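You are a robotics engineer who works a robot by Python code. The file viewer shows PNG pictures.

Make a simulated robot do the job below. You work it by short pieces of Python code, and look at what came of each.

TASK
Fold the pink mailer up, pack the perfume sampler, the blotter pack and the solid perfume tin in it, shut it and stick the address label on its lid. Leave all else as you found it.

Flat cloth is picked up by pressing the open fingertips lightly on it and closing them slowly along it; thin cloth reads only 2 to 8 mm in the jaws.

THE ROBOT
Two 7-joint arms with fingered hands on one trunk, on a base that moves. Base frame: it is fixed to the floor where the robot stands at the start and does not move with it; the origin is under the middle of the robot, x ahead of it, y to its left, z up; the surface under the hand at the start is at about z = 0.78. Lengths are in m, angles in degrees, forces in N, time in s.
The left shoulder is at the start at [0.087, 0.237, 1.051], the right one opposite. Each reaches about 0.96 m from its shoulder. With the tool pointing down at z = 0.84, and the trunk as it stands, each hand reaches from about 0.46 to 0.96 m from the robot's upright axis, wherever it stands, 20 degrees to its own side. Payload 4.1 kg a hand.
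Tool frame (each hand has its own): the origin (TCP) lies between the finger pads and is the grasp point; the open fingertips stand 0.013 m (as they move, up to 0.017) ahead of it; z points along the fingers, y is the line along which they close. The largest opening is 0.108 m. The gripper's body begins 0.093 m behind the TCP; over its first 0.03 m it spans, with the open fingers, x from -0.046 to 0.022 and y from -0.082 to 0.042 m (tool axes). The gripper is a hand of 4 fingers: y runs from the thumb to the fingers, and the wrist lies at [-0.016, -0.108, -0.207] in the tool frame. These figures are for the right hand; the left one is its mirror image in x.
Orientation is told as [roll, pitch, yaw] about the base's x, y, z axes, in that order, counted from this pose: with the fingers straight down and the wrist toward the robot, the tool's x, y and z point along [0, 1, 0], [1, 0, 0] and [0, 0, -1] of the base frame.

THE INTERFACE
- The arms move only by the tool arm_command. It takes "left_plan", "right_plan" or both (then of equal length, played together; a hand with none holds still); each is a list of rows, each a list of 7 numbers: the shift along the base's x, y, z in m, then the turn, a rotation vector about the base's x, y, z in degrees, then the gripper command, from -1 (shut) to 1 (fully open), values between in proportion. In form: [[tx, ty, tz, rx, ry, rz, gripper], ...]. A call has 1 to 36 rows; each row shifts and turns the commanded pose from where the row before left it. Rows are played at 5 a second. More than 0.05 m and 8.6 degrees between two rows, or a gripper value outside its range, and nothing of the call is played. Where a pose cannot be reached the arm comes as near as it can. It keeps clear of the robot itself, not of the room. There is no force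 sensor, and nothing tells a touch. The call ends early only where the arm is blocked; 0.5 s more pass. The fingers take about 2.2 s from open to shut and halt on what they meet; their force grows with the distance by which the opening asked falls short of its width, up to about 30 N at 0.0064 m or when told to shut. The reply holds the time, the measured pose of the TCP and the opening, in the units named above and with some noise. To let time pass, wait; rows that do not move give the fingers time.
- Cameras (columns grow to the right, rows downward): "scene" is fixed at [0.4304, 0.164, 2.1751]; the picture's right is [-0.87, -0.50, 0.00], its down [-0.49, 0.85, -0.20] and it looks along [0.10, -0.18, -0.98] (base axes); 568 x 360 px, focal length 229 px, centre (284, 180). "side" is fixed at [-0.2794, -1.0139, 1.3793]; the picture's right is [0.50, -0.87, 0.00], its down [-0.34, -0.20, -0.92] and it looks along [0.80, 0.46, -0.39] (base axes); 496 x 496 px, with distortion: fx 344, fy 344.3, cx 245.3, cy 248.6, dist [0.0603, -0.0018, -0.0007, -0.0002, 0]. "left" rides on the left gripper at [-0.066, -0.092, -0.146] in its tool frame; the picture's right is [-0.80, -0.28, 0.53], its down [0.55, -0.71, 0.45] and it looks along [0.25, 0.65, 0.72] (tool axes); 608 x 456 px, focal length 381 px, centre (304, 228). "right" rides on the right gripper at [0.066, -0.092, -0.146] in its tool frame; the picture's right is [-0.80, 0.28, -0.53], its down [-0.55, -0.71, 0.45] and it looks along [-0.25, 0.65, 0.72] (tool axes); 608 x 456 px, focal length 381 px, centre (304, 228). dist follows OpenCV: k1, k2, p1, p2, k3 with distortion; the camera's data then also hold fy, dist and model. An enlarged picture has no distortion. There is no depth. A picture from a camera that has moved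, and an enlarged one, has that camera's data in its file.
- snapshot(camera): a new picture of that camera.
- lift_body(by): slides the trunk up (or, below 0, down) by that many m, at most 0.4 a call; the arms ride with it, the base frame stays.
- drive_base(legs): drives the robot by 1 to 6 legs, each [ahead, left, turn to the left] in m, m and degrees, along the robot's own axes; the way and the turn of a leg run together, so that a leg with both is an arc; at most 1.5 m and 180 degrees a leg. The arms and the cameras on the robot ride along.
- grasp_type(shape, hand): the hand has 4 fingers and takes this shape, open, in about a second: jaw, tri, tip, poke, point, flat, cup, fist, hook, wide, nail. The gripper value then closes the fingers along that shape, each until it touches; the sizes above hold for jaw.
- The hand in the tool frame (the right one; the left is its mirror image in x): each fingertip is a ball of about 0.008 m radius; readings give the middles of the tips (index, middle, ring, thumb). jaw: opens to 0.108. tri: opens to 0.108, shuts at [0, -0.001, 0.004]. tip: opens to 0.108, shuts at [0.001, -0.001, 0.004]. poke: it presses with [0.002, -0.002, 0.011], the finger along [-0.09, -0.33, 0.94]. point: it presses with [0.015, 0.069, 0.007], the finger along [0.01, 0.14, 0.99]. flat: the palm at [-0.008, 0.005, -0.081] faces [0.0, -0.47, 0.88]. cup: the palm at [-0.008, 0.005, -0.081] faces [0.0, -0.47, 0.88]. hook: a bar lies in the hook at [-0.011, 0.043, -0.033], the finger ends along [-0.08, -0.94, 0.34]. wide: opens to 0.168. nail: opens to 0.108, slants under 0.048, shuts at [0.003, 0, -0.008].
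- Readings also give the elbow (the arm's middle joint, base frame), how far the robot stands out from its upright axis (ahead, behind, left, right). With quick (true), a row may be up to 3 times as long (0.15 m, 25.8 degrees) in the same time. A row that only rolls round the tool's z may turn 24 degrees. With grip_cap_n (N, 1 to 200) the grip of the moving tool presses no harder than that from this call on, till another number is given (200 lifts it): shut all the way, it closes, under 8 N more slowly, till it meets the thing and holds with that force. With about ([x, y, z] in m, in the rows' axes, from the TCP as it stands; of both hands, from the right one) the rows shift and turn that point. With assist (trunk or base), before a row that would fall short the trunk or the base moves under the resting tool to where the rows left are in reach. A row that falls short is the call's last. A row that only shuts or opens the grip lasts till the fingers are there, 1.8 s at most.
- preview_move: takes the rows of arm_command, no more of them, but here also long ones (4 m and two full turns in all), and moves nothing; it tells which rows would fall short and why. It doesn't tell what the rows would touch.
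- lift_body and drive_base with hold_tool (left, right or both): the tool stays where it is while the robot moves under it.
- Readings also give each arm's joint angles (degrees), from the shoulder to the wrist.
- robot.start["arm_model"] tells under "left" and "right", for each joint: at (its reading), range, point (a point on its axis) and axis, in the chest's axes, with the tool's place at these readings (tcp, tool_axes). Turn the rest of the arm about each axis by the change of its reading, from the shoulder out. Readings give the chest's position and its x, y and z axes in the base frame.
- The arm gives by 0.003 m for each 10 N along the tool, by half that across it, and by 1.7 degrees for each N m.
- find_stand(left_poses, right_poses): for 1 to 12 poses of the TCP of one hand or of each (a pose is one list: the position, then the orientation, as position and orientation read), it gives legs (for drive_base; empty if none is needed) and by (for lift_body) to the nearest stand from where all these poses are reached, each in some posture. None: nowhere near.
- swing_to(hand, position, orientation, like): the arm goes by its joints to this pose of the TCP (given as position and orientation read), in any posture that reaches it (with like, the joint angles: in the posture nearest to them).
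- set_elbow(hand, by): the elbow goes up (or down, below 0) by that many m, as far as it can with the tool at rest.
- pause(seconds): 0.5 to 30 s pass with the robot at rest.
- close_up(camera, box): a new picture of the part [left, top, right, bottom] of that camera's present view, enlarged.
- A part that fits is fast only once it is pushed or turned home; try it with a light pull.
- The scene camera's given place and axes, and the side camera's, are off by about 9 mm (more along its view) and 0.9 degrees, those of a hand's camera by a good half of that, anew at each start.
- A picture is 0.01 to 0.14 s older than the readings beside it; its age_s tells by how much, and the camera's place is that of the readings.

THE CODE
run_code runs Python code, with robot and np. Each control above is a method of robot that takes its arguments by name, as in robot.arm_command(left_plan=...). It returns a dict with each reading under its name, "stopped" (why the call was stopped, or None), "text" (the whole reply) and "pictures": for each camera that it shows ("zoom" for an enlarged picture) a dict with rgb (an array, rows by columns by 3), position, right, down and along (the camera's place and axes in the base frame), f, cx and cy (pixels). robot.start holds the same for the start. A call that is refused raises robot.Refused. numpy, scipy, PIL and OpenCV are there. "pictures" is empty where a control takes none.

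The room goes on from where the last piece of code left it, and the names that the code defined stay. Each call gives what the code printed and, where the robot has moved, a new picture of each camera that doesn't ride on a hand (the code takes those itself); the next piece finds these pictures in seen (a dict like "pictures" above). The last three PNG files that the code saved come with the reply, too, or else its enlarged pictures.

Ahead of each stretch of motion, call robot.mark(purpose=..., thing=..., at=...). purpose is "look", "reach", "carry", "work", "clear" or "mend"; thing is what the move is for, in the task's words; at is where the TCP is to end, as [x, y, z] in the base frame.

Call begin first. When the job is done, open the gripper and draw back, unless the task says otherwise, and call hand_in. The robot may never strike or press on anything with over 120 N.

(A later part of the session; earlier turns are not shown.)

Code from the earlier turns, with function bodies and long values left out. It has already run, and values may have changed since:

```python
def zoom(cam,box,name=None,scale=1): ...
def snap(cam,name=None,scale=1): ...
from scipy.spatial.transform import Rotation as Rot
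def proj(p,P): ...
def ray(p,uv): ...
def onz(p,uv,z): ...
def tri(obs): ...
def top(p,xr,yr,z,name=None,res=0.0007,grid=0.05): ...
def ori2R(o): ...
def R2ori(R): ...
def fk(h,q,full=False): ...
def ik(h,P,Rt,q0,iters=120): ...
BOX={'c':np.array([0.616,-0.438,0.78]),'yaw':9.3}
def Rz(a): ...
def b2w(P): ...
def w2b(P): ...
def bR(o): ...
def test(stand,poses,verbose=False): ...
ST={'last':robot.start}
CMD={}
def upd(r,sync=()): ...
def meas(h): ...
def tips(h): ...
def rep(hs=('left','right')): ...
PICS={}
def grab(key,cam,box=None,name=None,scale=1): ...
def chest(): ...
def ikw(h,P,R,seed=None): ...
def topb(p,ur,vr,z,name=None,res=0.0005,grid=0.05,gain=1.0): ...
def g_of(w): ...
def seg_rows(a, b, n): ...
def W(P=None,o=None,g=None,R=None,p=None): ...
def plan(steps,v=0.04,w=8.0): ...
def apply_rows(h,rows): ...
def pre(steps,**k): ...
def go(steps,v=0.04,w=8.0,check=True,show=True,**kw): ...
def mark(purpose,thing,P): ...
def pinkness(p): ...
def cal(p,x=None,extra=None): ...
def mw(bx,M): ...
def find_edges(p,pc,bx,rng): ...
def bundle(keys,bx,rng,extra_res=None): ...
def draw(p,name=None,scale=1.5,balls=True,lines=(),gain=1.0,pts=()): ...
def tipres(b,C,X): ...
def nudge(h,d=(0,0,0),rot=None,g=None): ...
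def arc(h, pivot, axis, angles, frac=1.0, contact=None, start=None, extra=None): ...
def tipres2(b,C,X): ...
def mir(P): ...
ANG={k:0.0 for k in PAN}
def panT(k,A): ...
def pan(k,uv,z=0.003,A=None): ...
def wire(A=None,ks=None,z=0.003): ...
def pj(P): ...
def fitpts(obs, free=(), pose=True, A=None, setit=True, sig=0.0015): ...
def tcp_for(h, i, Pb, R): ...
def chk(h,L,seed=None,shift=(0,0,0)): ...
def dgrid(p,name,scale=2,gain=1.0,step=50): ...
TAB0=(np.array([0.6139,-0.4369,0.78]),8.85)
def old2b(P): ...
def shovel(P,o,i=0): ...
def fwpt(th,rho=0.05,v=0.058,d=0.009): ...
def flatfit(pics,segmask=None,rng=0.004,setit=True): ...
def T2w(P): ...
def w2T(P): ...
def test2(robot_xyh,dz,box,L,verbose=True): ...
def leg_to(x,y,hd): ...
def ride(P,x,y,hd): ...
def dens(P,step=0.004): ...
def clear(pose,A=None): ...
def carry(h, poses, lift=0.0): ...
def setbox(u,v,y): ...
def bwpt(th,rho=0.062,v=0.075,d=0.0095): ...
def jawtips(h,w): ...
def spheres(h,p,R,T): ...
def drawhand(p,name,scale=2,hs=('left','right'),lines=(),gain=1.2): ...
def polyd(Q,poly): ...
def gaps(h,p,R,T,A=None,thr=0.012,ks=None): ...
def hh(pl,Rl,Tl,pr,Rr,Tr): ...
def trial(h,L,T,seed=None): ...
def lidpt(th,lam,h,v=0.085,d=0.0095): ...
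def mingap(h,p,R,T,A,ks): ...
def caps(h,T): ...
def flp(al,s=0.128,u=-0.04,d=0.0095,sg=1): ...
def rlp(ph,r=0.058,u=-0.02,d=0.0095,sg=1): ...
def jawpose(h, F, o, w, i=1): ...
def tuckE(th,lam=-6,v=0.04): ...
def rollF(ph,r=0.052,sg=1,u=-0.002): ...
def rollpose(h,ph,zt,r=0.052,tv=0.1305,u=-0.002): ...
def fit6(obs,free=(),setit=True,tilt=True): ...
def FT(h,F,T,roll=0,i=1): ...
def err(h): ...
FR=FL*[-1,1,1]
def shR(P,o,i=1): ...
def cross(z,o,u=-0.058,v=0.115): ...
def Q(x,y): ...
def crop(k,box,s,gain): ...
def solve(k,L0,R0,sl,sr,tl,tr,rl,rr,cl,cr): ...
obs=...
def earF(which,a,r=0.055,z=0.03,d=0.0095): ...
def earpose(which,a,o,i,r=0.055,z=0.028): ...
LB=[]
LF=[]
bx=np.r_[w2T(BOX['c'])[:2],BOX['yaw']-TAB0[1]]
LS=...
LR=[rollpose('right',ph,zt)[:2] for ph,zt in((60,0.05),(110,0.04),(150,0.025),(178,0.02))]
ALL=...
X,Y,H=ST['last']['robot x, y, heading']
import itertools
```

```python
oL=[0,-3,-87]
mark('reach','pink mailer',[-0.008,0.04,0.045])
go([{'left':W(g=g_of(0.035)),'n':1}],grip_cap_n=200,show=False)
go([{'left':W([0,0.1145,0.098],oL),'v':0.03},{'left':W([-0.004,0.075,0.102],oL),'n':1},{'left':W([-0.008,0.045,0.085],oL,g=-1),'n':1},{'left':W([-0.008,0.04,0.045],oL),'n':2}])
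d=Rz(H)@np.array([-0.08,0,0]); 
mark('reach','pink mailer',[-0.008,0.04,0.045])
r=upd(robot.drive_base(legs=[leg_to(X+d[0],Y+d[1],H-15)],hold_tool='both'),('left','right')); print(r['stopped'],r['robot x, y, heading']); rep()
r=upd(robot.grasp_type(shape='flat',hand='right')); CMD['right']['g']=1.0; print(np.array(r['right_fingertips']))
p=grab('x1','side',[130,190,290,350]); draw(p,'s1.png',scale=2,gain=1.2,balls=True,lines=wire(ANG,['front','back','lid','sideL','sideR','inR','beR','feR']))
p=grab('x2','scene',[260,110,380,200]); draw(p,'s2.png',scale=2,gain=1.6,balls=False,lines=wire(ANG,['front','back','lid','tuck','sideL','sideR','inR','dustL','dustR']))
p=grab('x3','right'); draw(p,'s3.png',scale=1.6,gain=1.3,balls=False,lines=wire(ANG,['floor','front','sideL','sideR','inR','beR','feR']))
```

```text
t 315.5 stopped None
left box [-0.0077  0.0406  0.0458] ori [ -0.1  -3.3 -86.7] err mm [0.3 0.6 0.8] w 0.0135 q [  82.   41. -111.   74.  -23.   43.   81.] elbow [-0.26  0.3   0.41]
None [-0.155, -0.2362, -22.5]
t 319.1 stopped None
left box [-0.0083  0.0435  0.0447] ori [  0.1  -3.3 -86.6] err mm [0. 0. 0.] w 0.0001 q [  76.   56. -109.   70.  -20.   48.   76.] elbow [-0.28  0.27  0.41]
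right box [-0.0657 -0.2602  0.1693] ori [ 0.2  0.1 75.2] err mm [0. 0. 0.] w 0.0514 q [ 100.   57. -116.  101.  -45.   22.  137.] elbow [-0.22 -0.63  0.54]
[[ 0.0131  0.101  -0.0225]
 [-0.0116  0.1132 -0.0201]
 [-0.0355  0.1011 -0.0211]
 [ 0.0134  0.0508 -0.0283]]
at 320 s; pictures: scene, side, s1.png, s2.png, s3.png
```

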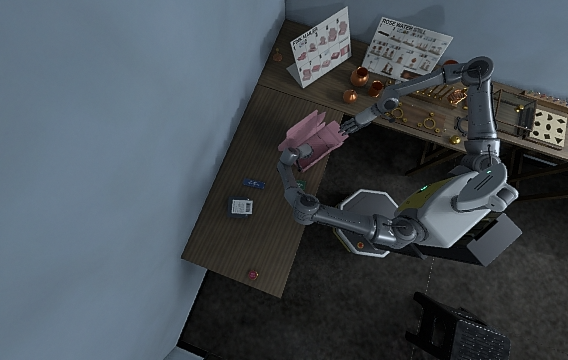

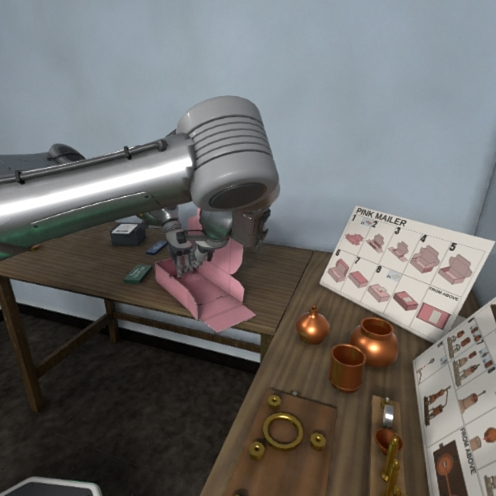

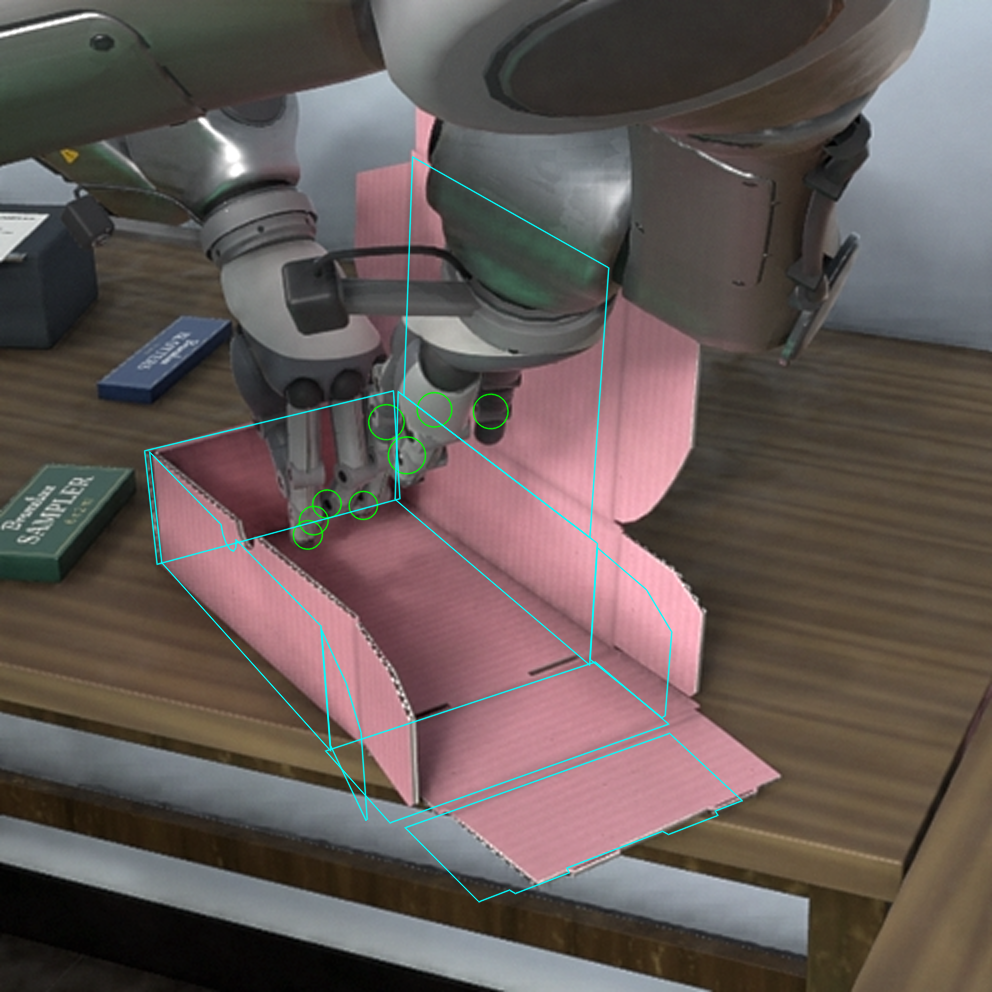

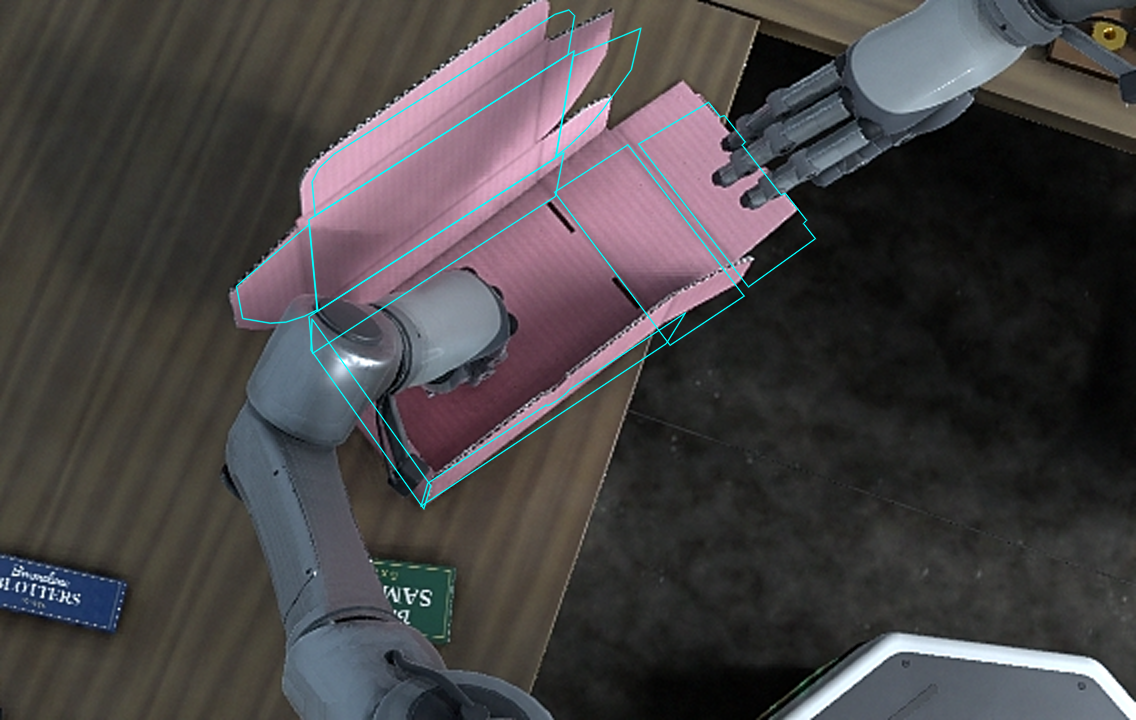

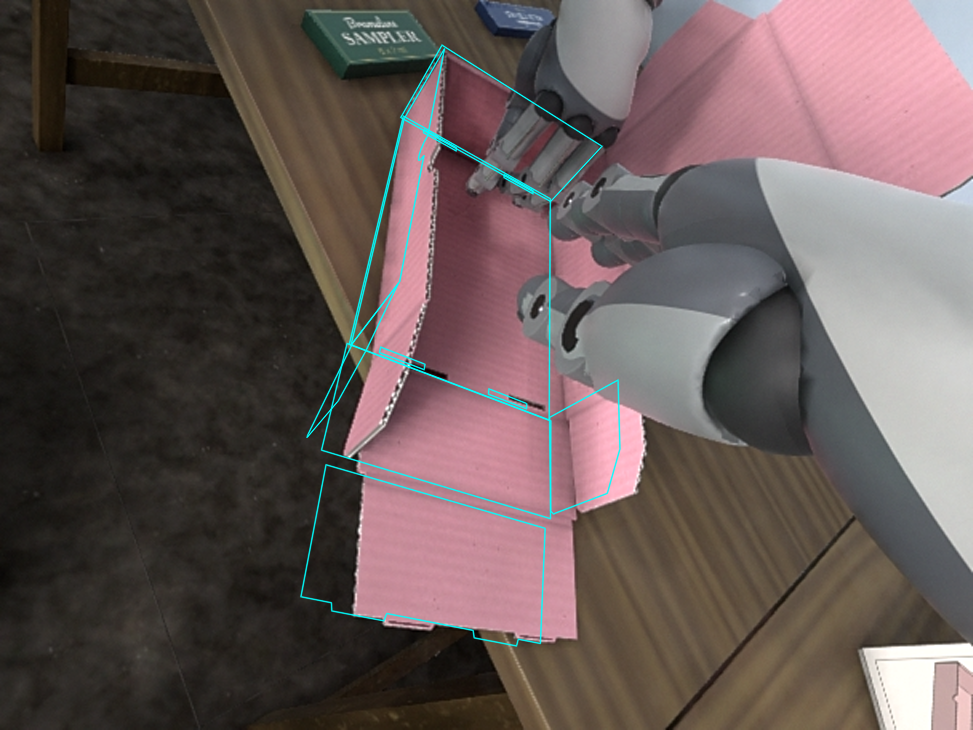

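```python
obs=[('x1','inR',(0.0716,-0.2703),0.003,(780,775),2),('x1','inR',(-0.0716,-0.2703),0.003,(537,882),2),('x1','floor',(0.041,-0.1133),0.003,(553,665),2),('x1','beR',(0.131,-0.1918),0.0015,(703,611),2),('x1','feR',(-0.131,-0.1918),0.0015,(415,717),2),
('x2','inR',(0.0716,-0.2703),0.003,(682,81),2),('x2','floor',(0.041,-0.1133),0.003,(561,217),2),('x2','sideL',(-0.0785,0.12),0.0,(424,504),2),('x2','dustR',(0.2705,-0.1732),0.0015,(612,11),2),('x2','dustL',(0.2705,0.1732),0.0015,(229,292),2),('x2','feR',(-0.131,-0.1918),0.0015,(752,258),2),('x2','beR',(0.131,-0.1918),0.0015,(610,98),2),
('x3','inR',(0.0716,-0.2703),0.003,(577,639),1.6),('x3','inR',(-0.0716,-0.2703),0.003,(354,615),1.6),('x3','floor',(0.041,-0.1133),0.003,(526,402),1.6),('x3','sideR',(0.0785,-0.1935),0.003,(576,518),1.6),('x3','feR',(-0.131,-0.1918),0.0015,(384,423),1.6)]
fit6(obs,('front','back','lid','feR','beR'),tilt=False)
print(w2T(BOX['c']),BOX['yaw']-TAB0[1])
draw(PICS['x3'],'s1.png',scale=1.6,gain=1.3,balls=False,lines=wire(ANG,['floor','front','sideL','sideR','inR','beR','feR']))
LB=[]
for a,o,i,r in ((-14,[0,7,90],0,0.05),(0,[0,7,90],0,0.052),(25,[0,7,90],0,0.055),(50,[0,7,90],0,0.058),(75,[0,7,85],1,0.05),(100,[0,7,78],1,0.052),(120,[0,7,72],1,0.055),(138,[0,7,68],1,0.055)):
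    LB.append((earpose('b',a,o,i,r),o,{'beR':a}))
P0=LB[0][0]
AP=[([0.04,-0.33,0.12],[0,4,85],{}),(P0+[0.005,-0.03,0.045],[0,7,90],{})]
trial('right',AP+LB,FR)
pre([{'right':W(P,o)} for P,o,A in AP+LB])
```

```text
shift mm [ 9.7  0.6 -0. ] yaw 3.78 roll -0.00 pitch 0.00 {'front': 95.7, 'back': 97.7, 'lid': -21.3, 'feR': -12.1, 'beR': -10.2} rms 0.8 max 1.6 at 14
[-0.0575  0.1209  0.    ] -31.040717854577757
[ 0.04 -0.33  0.12] [ 0  4 85] q [ 75  45 -84  57 -52  60 107] mg 54 el [-0.24 -0.59  0.39] {}
[ 0.115 -0.295  0.063] [ 0  7 90] q [  84   19 -146   19   22   69   77] mg 1 !! el [-0.2  -0.43  0.36] {}
[ 0.11  -0.265  0.018] [ 0  7 90] q [  81   16 -146   19   26   66   76] mg 1 !! el [-0.21 -0.41  0.34] {'beR': 'f0 0', 'TABLE': 'f1 16'}
[ 0.095 -0.271  0.018] [ 0  7 90] q [  76   16 -124   11   -8   68   82] mg 9 el [-0.21 -0.41  0.31] {'beR': 'f0 -0', 'TABLE': 'f1 16'}
[ 0.072 -0.272  0.018] [ 0  7 90] q [ 72  24 -84  28 -53  65  93] mg 25 el [-0.22 -0.46  0.32] {'beR': 'f0 0', 'TABLE': 'f1 16'}
[ 0.05  -0.263  0.018] [ 0  7 90] q [ 69  28 -79  38 -61  62 100] mg 36 el [-0.22 -0.49  0.31] {'beR': 'f0 0', 'TABLE': 'f1 16'}
[ 0.01  -0.253  0.022] [ 0  7 85] q [ 68  35 -80  56 -66  54 116] mg 54 el [-0.23 -0.54  0.32] {'beR': 'f1 0'}
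[-0.011 -0.23   0.022] [ 0  7 78] q [ 72  37 -87  65 -67  45 130] mg 42 el [-0.23 -0.54  0.34] {'beR': 'f1 0'}
[-0.023 -0.207  0.022] [ 0  7 72] q [ 78  36 -99  69 -62  35 140] mg 31 el [-0.22 -0.53  0.38] {'beR': 'f1 0'}
[-0.023 -0.188  0.022] [ 0  7 68] q [  86   33 -113   71  -51   26  142] mg 30 el [-0.21 -0.5   0.41] {'beR': 'f1 -0'}
17 rows; right hand would fall short: row 7, 9 (row 7: the arm is stretched; short by 0.009 m and 0.0 degrees; another posture of the arm reaches the last pose; with assist the robot looks for a place from which the rows are in reach)
right fingertips at the last pose, as now bent (base frame): [[0.508, -0.408, 0.812], [0.534, -0.417, 0.808], [0.543, -0.442, 0.811], [0.473, -0.443, 0.824]]
at 320 s; pictures: scene, side, s1.png
```

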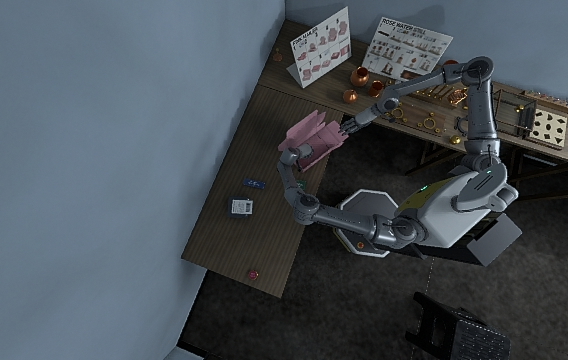

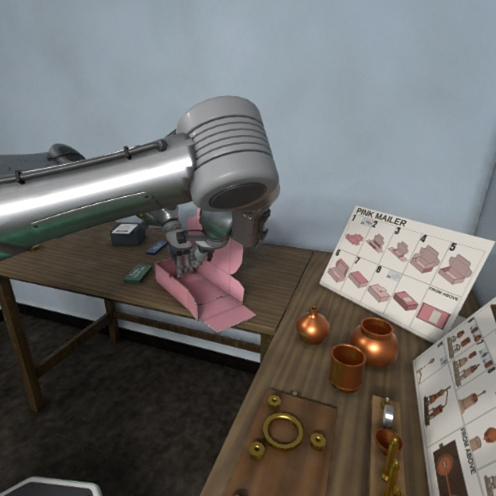

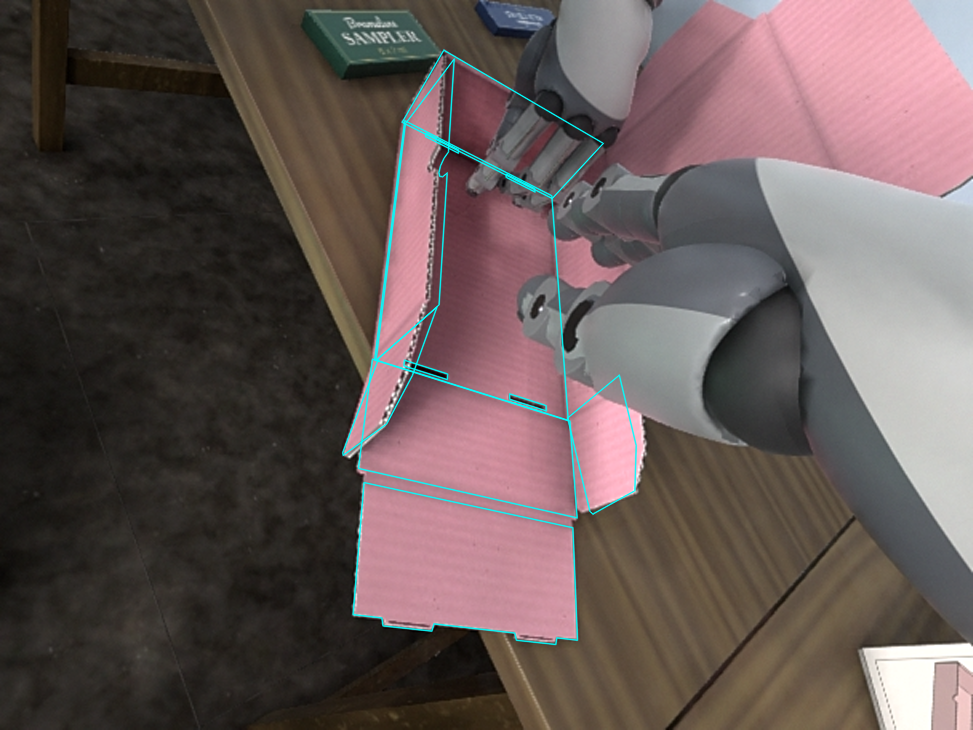

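```python
ANG.update(front=91,back=85,lid=0,beR=0)
fit6(obs,('lid','feR','beR'),tilt=False)
LB=[]
for a,o,i,r in ((-10,[0,8,72],0,0.055),(0,[0,8,72],0,0.056),(25,[0,8,76],0,0.058),(50,[0,8,80],0,0.06),(75,[0,8,82],1,0.05),(100,[0,8,78],1,0.052),(120,[0,8,72],1,0.055),(138,[0,8,68],1,0.055)):
    LB.append((earpose('b',a,o,i,r),o,{'beR':a}))
P0=LB[0][0]
AP=[([0.02,-0.325,0.11],[0,4,74],{}),(P0+[-0.002,-0.03,0.035],[0,8,72],{})]
trial('right',AP+LB,FR)
pre([{'right':W(P,o)} for P,o,A in AP+LB])
```

```text
shift mm [0.1 0.4 0. ] yaw 0.02 roll -0.00 pitch 0.00 {'lid': -0.4, 'feR': -8.5, 'beR': -0.8} rms 0.9 max 2.0 at 6
[ 0.02  -0.325  0.11 ] [ 0  4 74] q [ 77  50 -91  68 -53  48 122] mg 50 el [-0.25 -0.61  0.41] {}
[ 0.089 -0.298  0.055] [ 0  8 72] q [ 73  32 -82  38 -60  58 116] mg 35 el [-0.22 -0.51  0.34] {}
[ 0.091 -0.268  0.02 ] [ 0  8 72] q [ 71  25 -78  31 -63  57 114] mg 28 el [-0.22 -0.47  0.31] {'beR': 'f0 0', 'TABLE': 'f1 16'}
[ 0.078 -0.274  0.02 ] [ 0  8 72] q [ 70  29 -79  38 -64  55 117] mg 35 el [-0.22 -0.5   0.32] {'beR': 'f0 0', 'TABLE': 'f1 16'}
[ 0.051 -0.277  0.02 ] [ 0  8 76] q [ 69  33 -79  47 -66  54 118] mg 44 el [-0.23 -0.52  0.32] {'beR': 'f0 0', 'TABLE': 'f1 16'}
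[ 0.033 -0.268  0.02 ] [ 0  8 80] q [ 69  34 -79  51 -66  55 117] mg 48 el [-0.23 -0.53  0.32] {'beR': 'f0 -0', 'TABLE': 'f1 16'}
[ 0.005 -0.253  0.024] [ 0  8 82] q [ 70  36 -82  59 -67  52 121] mg 50 el [-0.23 -0.54  0.33] {'beR': 'f1 0'}
[-0.011 -0.229  0.024] [ 0  8 78] q [ 72  36 -88  64 -67  46 131] mg 41 el [-0.23 -0.54  0.35] {'beR': 'f1 0'}
[-0.022 -0.204  0.024] [ 0  8 72] q [ 79  35 -99  68 -63  36 141] mg 30 el [-0.22 -0.52  0.38] {'beR': 'f1 0'}
[-0.02  -0.185  0.024] [ 0  8 68] q [  85   32 -111   69  -53   28  144] mg 28 el [-0.2  -0.5   0.41] {'beR': 'f1 -0'}
16 rows; every row is in reach
at 320 s; pictures: scene, side
```

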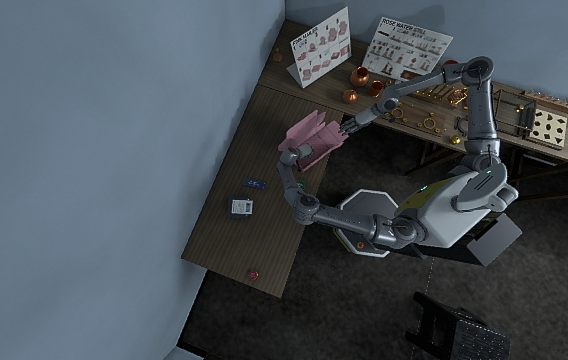

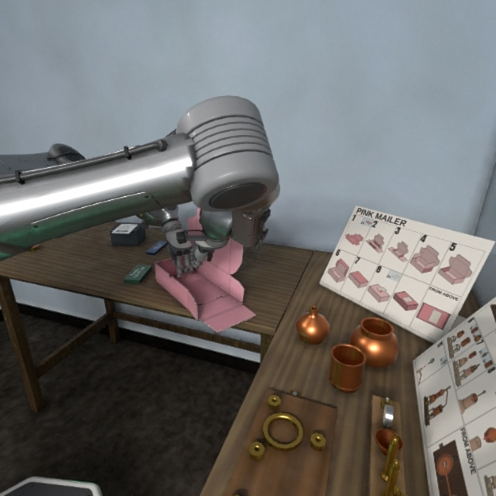

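```python
def pathgap(h,L,T,A=None,start=True,thr=0.008):
    seq=([(CMD[h]['p'],CMD[h]['R'])] if start else [])+[(b2w(x[0]),bR(x[1])) for x in L]; worst={}
    for j in range(len(seq)-1):
        (p0,R0),(p1,R1)=seq[j],seq[j+1]; rv=Rot.from_matrix(R1@R0.T).as_rotvec()
        for s in np.linspace(0,1,7)[1:]:
            for k,v in gaps(h,p0+(p1-p0)*s,Rot.from_rotvec(rv*s).as_matrix()@R0,T,A,thr=thr).items():
                g=float(v.split()[1])
                if k not in worst or g<worst[k][0]: worst[k]=(g,v.split()[0],j,round(float(s),2))
    return worst
print(pathgap('right',AP+LB[:1],FR))
Pl=w2b(CMD['left']['p']); print(Pl)
mark('reach','pink mailer',P0)
go([{'right':W(*AP[0][:2]),'left':W([Pl[0]+0.003,Pl[1],0.025])},{'right':W(*AP[1][:2]),'left':W([Pl[0]+0.003,Pl[1],0.008])},{'right':W(*LB[0][:2]),'v':0.025}])
p=grab('y1','side',[150,230,270,350]); draw(p,'s1.png',scale=2,gain=1.2,balls=True,lines=wire(ANG,['back','beR','feR']))
p=grab('y3','right'); draw(p,'s3.png',scale=1.6,gain=1.3,balls=True,lines=wire(ANG,['floor','front','sideR','inR','beR','feR']))
```

```text
{}
[-0.0152  0.0436  0.0447]
t 323.1 stopped None
left box [-0.0114  0.0434  0.0162] ori [  0.2  -3.7 -90.4] err mm [ 0.8 -0.2  8.2] w 0.0001 q [  72.   54. -108.   66.  -19.   48.   74.] elbow [-0.27  0.28  0.38]
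right box [ 0.0898 -0.268   0.0205] ori [ 0.1  7.9 72.1] err mm [-1.2  0.   0.3] w 0.1037 q [  79.   27. -109.   37.  -31.   47.  108.] elbow [-0.21 -0.48  0.36]
at 323 s; pictures: scene, side, s1.png, s3.png
```

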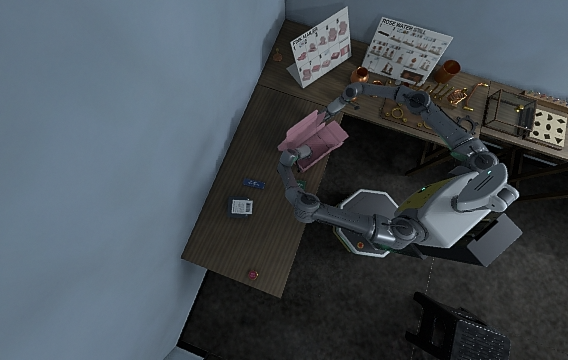

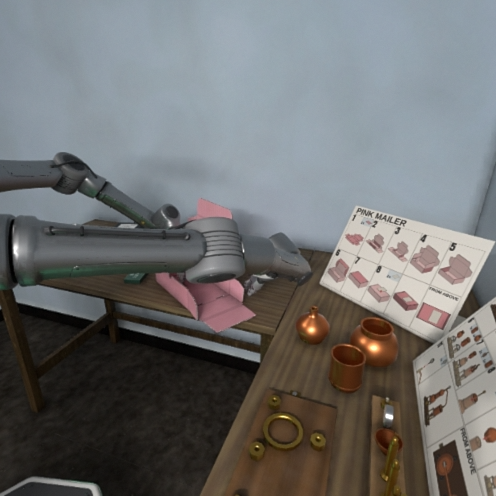

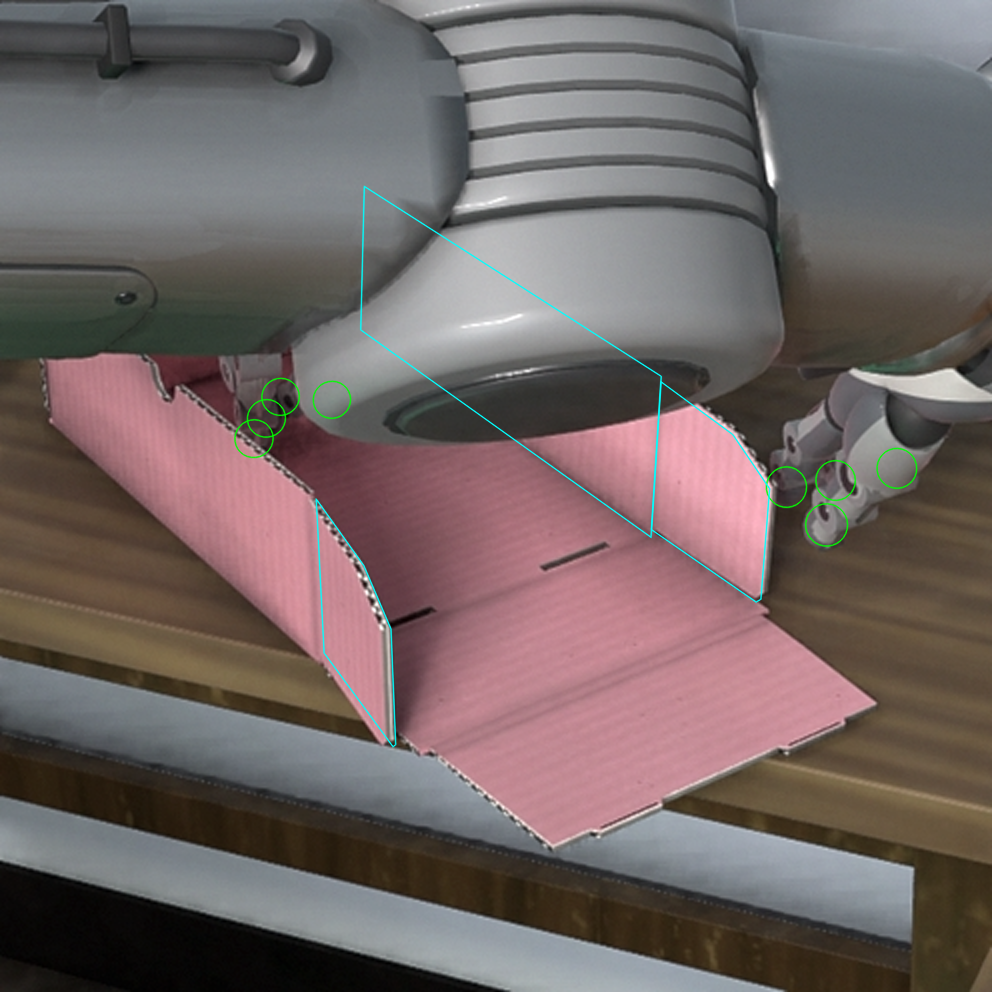

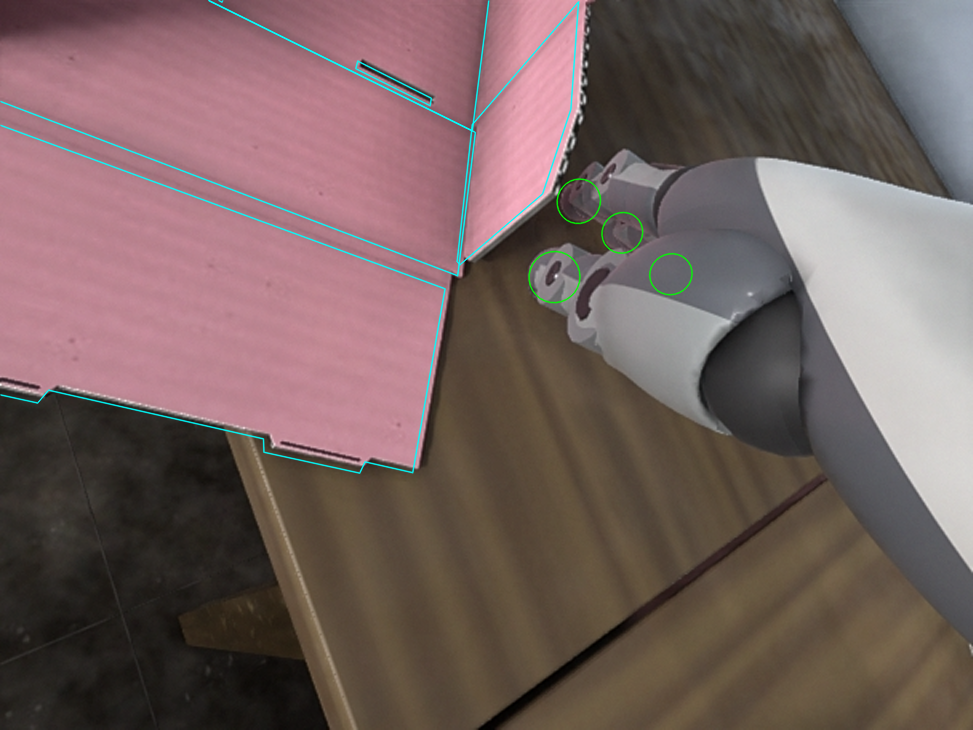

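```python
mark('work','pink mailer',LB[-1][0])
go([{'right':W(P,o)} for P,o,A in LB[1:]],v=0.018,w=5)
print(err('left'))
p=grab('y4','right'); draw(p,'s3.png',scale=1.6,gain=1.3,balls=True,lines=wire({**ANG,'beR':138},['floor','front','sideR','inR','beR','feR']))
p=grab('y5','scene',[280,105,360,165]); draw(p,'s2.png',scale=2,gain=1.6,balls=False,lines=wire({**ANG,'beR':138},['beR','inR']))
```

```text
t 326.2 stopped None
right box [-0.0216 -0.1869  0.023 ] ori [-0.1  8.  67.9] err mm [-1.5 -2.2 -1.1] w 0.0001 q [  90.   32. -120.   72.  -41.   23.  138.] elbow [-0.21 -0.49  0.44]
[ 0.8828 -0.2533  8.2   ]
at 326 s; pictures: scene, side, s3.png, s2.png
```

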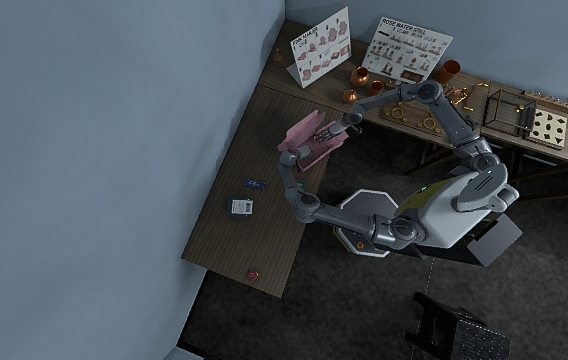

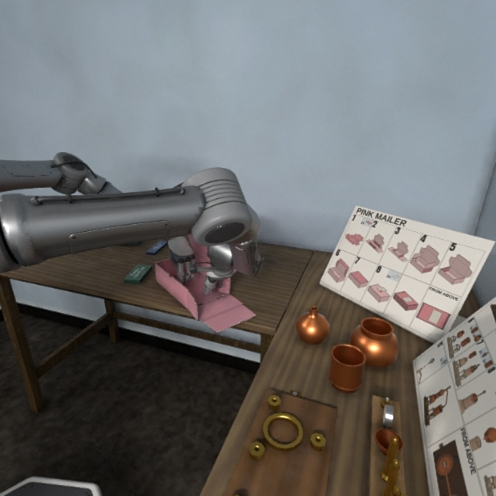

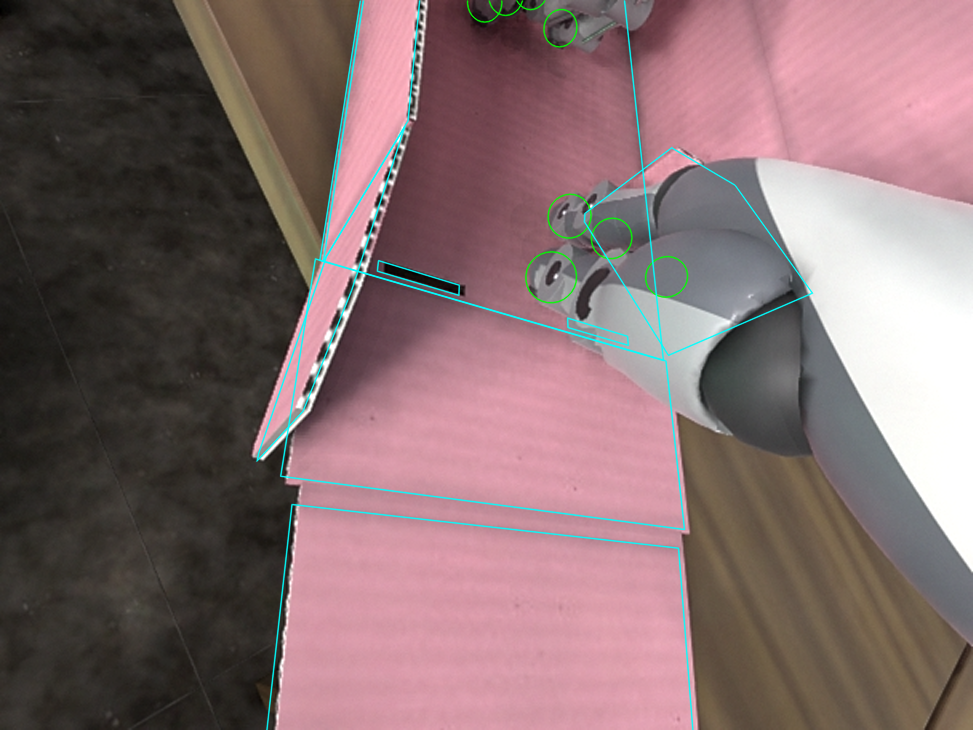

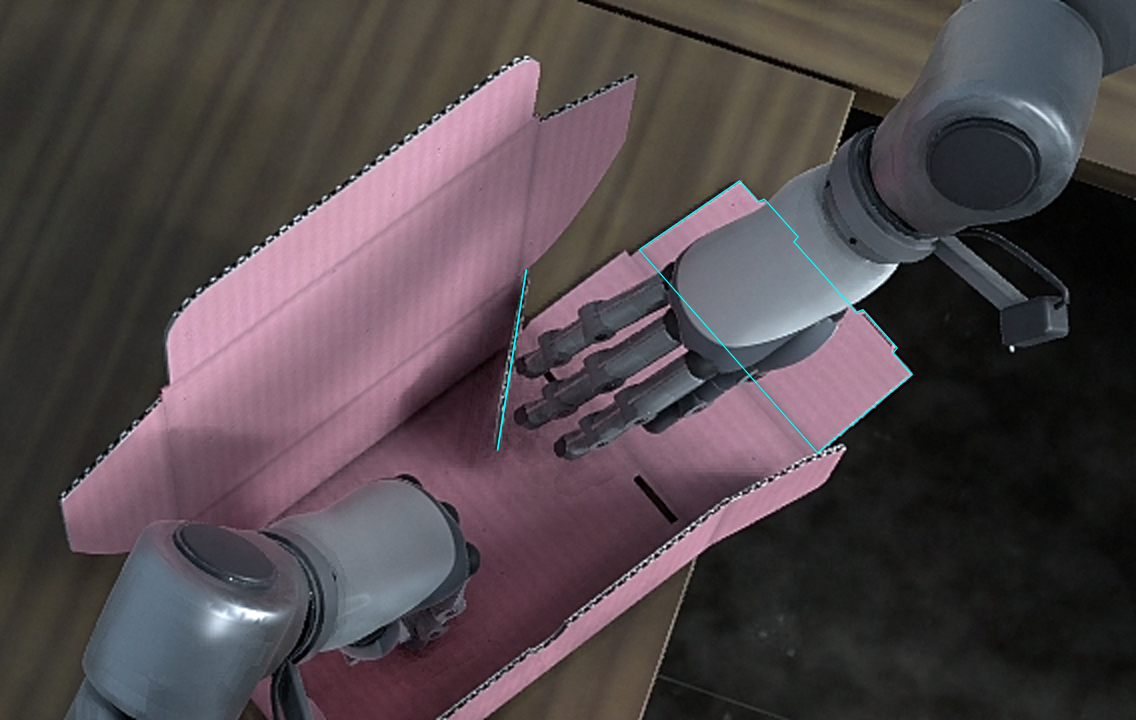

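```python
ANG['beR']=77
LF=[]
for a,o,i,r in ((-20,[0,7,58],2,0.052),(-8,[0,7,58],2,0.052),(20,[0,7,58],2,0.048),(50,[0,12,62],1,0.056),(80,[0,22,70],1,0.046),(110,[0,35,78],1,0.045),(125,[0,42,84],1,0.048),(140,[0,45,88],1,0.052)):
    LF.append((earpose('f',a,o,i,r),o,{'feR':a}))
RT=[(shR([0.01,-0.17,0.035],[0,8,68]),[0,8,68],{}),(shR([-0.04,-0.235,0.045],[0,8,64]),[0,8,64],{}),(shR([-0.125,-0.225,0.035],[0,7,58]),[0,7,58],{})]
trial('right',RT+LF,FR)
print(pathgap('right',RT+LF[:1],FR,A={'beR':138}),pathgap('right',RT+LF[:1],FR,start=False),pathgap('right',LF,FR,start=False))
print([hh(*meas('left'),jawtips('left',0),b2w(P),bR(o),FR) for P,o,A in LF[-2:]])
pre([{'right':W(P,o)} for P,o,A in RT+LF])
```

```text
[-0.043 -0.273  0.031] [ 0  8 68] q [  84   44 -112   79  -53   26  138] mg 33 el [-0.23 -0.57  0.43] {}
[-0.1   -0.334  0.041] [ 0  8 64] q [  91   54 -125   95  -50   15  140] mg 21 el [-0.26 -0.62  0.48] {}
[-0.195 -0.317  0.029] [ 0  7 58] q [ 65  63 -98 131  38 -41  44] mg 13 el [-0.32 -0.69  0.38] {}
[-0.187 -0.23   0.02 ] [ 0  7 58] q [ 53  47 -79 126  41 -59  38] mg 17 el [-0.31 -0.64  0.27] {'feR': 'f2 0'}
[-0.177 -0.234  0.02 ] [ 0  7 58] q [ 50  46 -75 125  43 -61  33] mg 19 el [-0.32 -0.64  0.26] {'feR': 'f2 -0'}
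[-0.154 -0.232  0.02 ] [ 0  7 58] q [ 51  45 -73 121  46 -60  30] mg 23 el [-0.31 -0.63  0.26] {'feR': 'f2 -0'}
[-0.104 -0.257  0.032] [ 0 12 62] q [ 58  45 -73 112  60 -60  17] mg 31 el [-0.28 -0.62  0.3 ] {'feR': 'f1 0'}
[-0.082 -0.238  0.052] [ 0 22 70] q [ 69  39 -78 103  74 -66   8] mg 41 el [-0.24 -0.56  0.34] {'feR': 'f1 -0'}
[-0.062 -0.216  0.077] [ 0 35 78] q [ 81  29 -85  90  85 -74  -1] mg 40 el [-0.21 -0.48  0.39] {'front': 'f0 10', 'feR': 'f0 0', 'beR': 'f2 6'}
[-0.047 -0.202  0.089] [ 0 42 84] q [ 86  23 -89  82  89 -79  -9] mg 36 el [-0.2  -0.43  0.41] {'feR': 'f0 0', 'beR': 'f2 9'}
[-0.037 -0.188  0.094] [ 0 45 88] q [ 88  18 -90  76  91 -81 -14] mg 34 el [-0.2  -0.4   0.41] {'feR': 'f0 0'}
{} {} {'feR': (-9.0, 'f2', 1, 0.5), 'beR': (6.0, 'f2', 4, 1.0)}
['f1-f1 100', 'f1-f1 88']
23 rows; every row is in reach
at 326 s; pictures: scene, side
```

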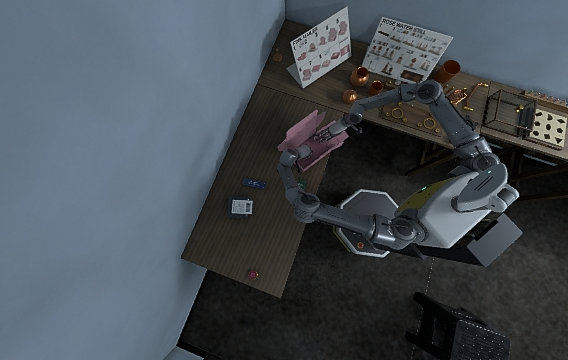

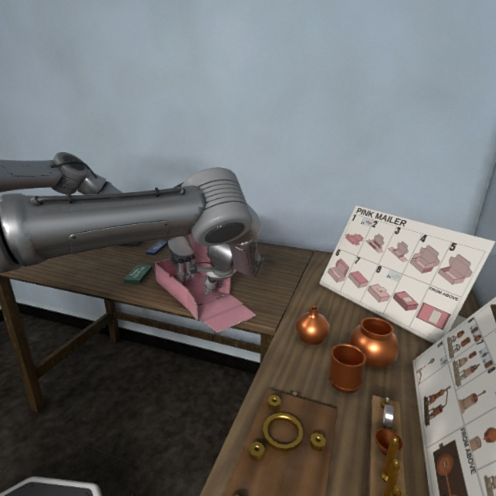

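```python
mark('reach','pink mailer',LF[0][0])
go([{'right':W(P,o)} for P,o,A in RT+LF[:1]],v=0.035)
p=grab('y6','right'); draw(p,'s3.png',scale=1.6,gain=1.3,balls=True,lines=wire(ANG,['floor','front','sideR','inR','beR','feR']))
p=grab('y7','scene',[280,105,360,165]); draw(p,'s2.png',scale=2,gain=1.6,balls=True,lines=wire(ANG,['beR','feR','inR']))
```

```text
t 330.1 stopped None
right box [-0.1887 -0.2293  0.022 ] ori [-0.   6.9 58. ] err mm [-1.5  0.2  1.7] w 0.0001 q [ 103.   36. -144.  116.  -16.  -20.  128.] elbow [-0.22 -0.5   0.52]
at 330 s; pictures: scene, side, s3.png, s2.png
```

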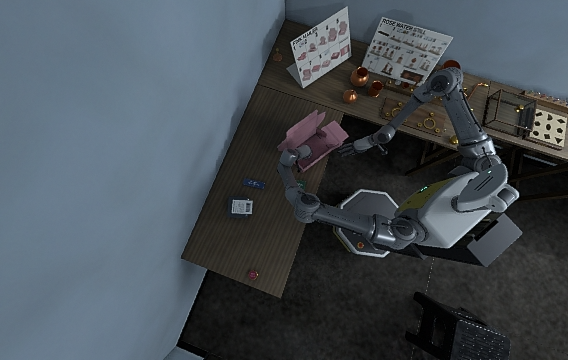

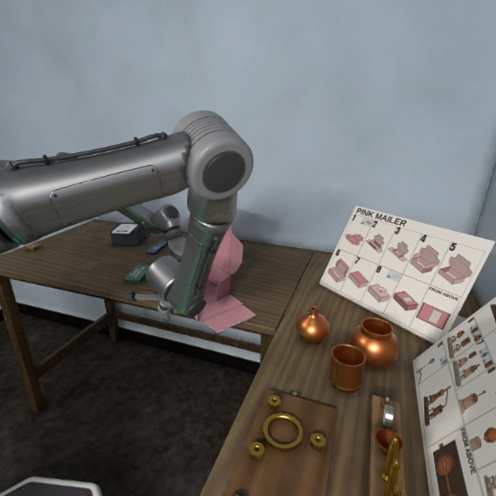

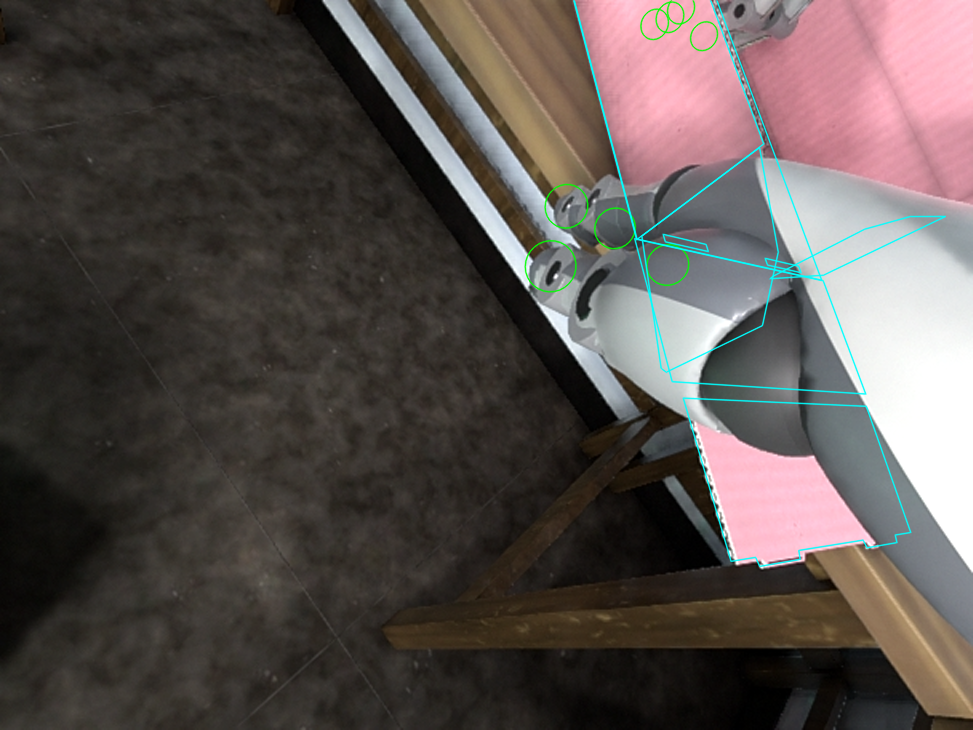

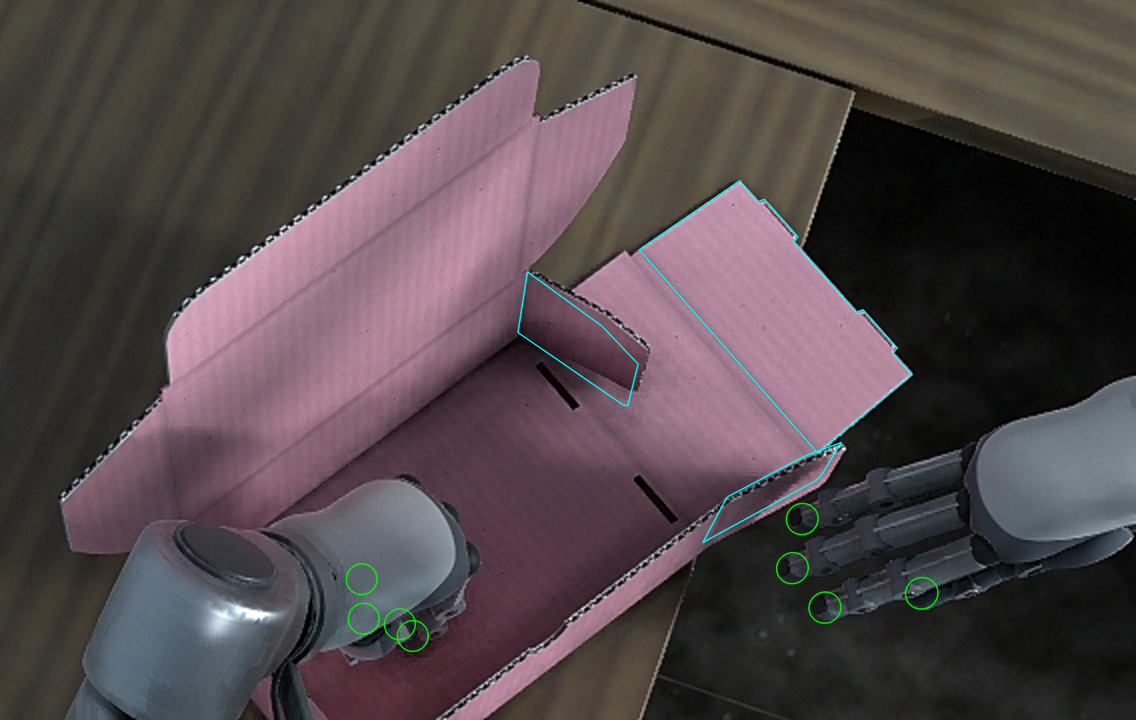

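```python
ANG['beR']=70
LF2=[]
for a,o,i,r in ((-8,[0,7,58],2,0.052),(20,[0,7,58],2,0.048),(50,[0,12,62],1,0.056),(80,[0,22,70],1,0.046),(110,[0,33,80],0,0.04),(135,[0,40,90],0,0.052),(152,[0,42,96],0,0.055),(166,[0,42,100],0,0.055)):
    LF2.append((earpose('f',a,o,i,r),o,{'feR':a}))
LB2=[]
for a,o,i,r in ((62,[0,35,80],2,0.055),(95,[0,35,72],2,0.052),(125,[0,35,62],2,0.055),(148,[0,35,55],2,0.055),(166,[0,35,50],2,0.052)):
    LB2.append((earpose('b',a,o,i,r),o,{'beR':a,'feR':88}))
MID=[(shR([-0.025,-0.11,0.03],[0,40,90],0),[0,40,90],{'feR':110}),(shR([-0.02,-0.155,0.03],[0,36,85],0),[0,36,85],{'feR':88})]
trial('right',LF2+MID+LB2,FR)
print([hh(*meas('left'),jawtips('left',0),b2w(P),bR(o),FR) for P,o,A in LF2[-2:]+LB2[-2:]])
print([np.round(P+FR@ori2R(o).T,3).tolist() for P,o,A in LF2[3:6]])
pre([{'right':W(P,o)} for P,o,A in LF2+MID+LB2])
```

```text
[-0.177 -0.234  0.02 ] [ 0  7 58] q [ 63  50 -91 125  40 -49  45] mg 19 el [-0.28 -0.63  0.33] {'feR': 'f2 -0'}
[-0.154 -0.232  0.02 ] [ 0  7 58] q [ 54  46 -77 121  45 -57  33] mg 22 el [-0.3  -0.63  0.28] {'feR': 'f2 -0'}
[-0.104 -0.257  0.032] [ 0 12 62] q [ 58  46 -74 113  61 -59  18] mg 31 el [-0.28 -0.62  0.3 ] {'feR': 'f1 0'}
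[-0.082 -0.238  0.052] [ 0 22 70] q [ 69  39 -78 103  74 -66   8] mg 40 el [-0.24 -0.56  0.34] {'feR': 'f1 -0'}
[-0.04  -0.211  0.064] [ 0 33 80] q [ 79  27 -83  85  84 -73  -7] mg 41 el [-0.21 -0.47  0.37] {'floor': 'f1 8', 'feR': 'f0 0', 'beR': 'f2 2', 'sideR': 'f1 11', 'TABLE': 'f1 11'}
[-0.019 -0.18   0.076] [ 0 40 90] q [ 84  18 -86  72  88 -78 -19] mg 36 el [-0.2  -0.4   0.39] {'floor': 'f1 7', 'feR': 'f0 0', 'TABLE': 'f1 10'}
[-0.018 -0.162  0.079] [ 0 42 96] q [ 86  14 -87  70  88 -79 -24] mg 35 el [-0.2  -0.37  0.39] {'floor': 'f1 7', 'feR': 'f0 0', 'TABLE': 'f1 10'}
[-0.024 -0.152  0.079] [  0  42 100] q [ 86  14 -88  71  88 -79 -26] mg 35 el [-0.2  -0.37  0.39] {'floor': 'f1 7', 'feR': 'f0 0', 'TABLE': 'f1 10'}
[-0.012 -0.201  0.078] [ 0 40 90] q [ 84  20 -87  74  88 -78 -20] mg 37 el [-0.2  -0.42  0.39] {'floor': 'f1 9', 'feR': 'f0 0', 'beR': 'f2 12', 'TABLE': 'f1 12'}
[-0.016 -0.25   0.071] [ 0 36 85] q [ 80  29 -85  81  87 -75 -17] mg 39 el [-0.21 -0.48  0.38] {'beR': 'f1 -2', 'sideR': 'f1 10', 'TABLE': 'f1 13'}
[-0.007 -0.26   0.069] [ 0 35 80] q [ 79  30 -83  80  87 -75 -15] mg 40 el [-0.21 -0.48  0.38] {'beR': 'f1 0', 'sideR': 'f1 9', 'TABLE': 'f1 12'}
[-0.041 -0.217  0.069] [ 0 35 72] q [ 80  28 -84  84  85 -75   0] mg 40 el [-0.2  -0.47  0.38] {'floor': 'f1 9', 'feR': 'f0 -7', 'beR': 'f1 0', 'sideR': 'f1 9', 'TABLE': 'f1 12'}
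[-0.05  -0.158  0.069] [ 0 35 62] q [ 82  21 -84  79  85 -75  12] mg 40 el [-0.2  -0.42  0.38] {'floor': 'f1 9', 'feR': 'th 8', 'beR': 'f2 -0', 'TABLE': 'f1 12'}
[-0.043 -0.13   0.069] [ 0 35 55] q [ 83  16 -84  73  86 -75  18] mg 39 el [-0.2  -0.39  0.37] {'floor': 'f1 9', 'beR': 'f2 0', 'TABLE': 'f1 12'}
[-0.032 -0.116  0.069] [ 0 35 50] q [ 83  13 -83  67  86 -76  19] mg 36 el [-0.2  -0.37  0.37] {'floor': 'f1 9', 'beR': 'f2 0', 'TABLE': 'f1 12'}
['f1-f1 59', 'f1-f2 51', 'f1-f0 37', 'f1-f0 31']
[[[-0.06, -0.138, 0.035], [-0.034, -0.135, 0.028], [-0.014, -0.156, 0.033], [-0.074, -0.175, 0.059]], [[-0.035, -0.114, 0.028], [-0.011, -0.108, 0.019], [0.013, -0.124, 0.027], [-0.042, -0.147, 0.059]], [[-0.032, -0.088, 0.028], [-0.008, -0.08, 0.018], [0.018, -0.09, 0.027], [-0.033, -0.119, 0.063]]]
23 rows; every row is in reach
at 330 s; pictures: scene, side
```

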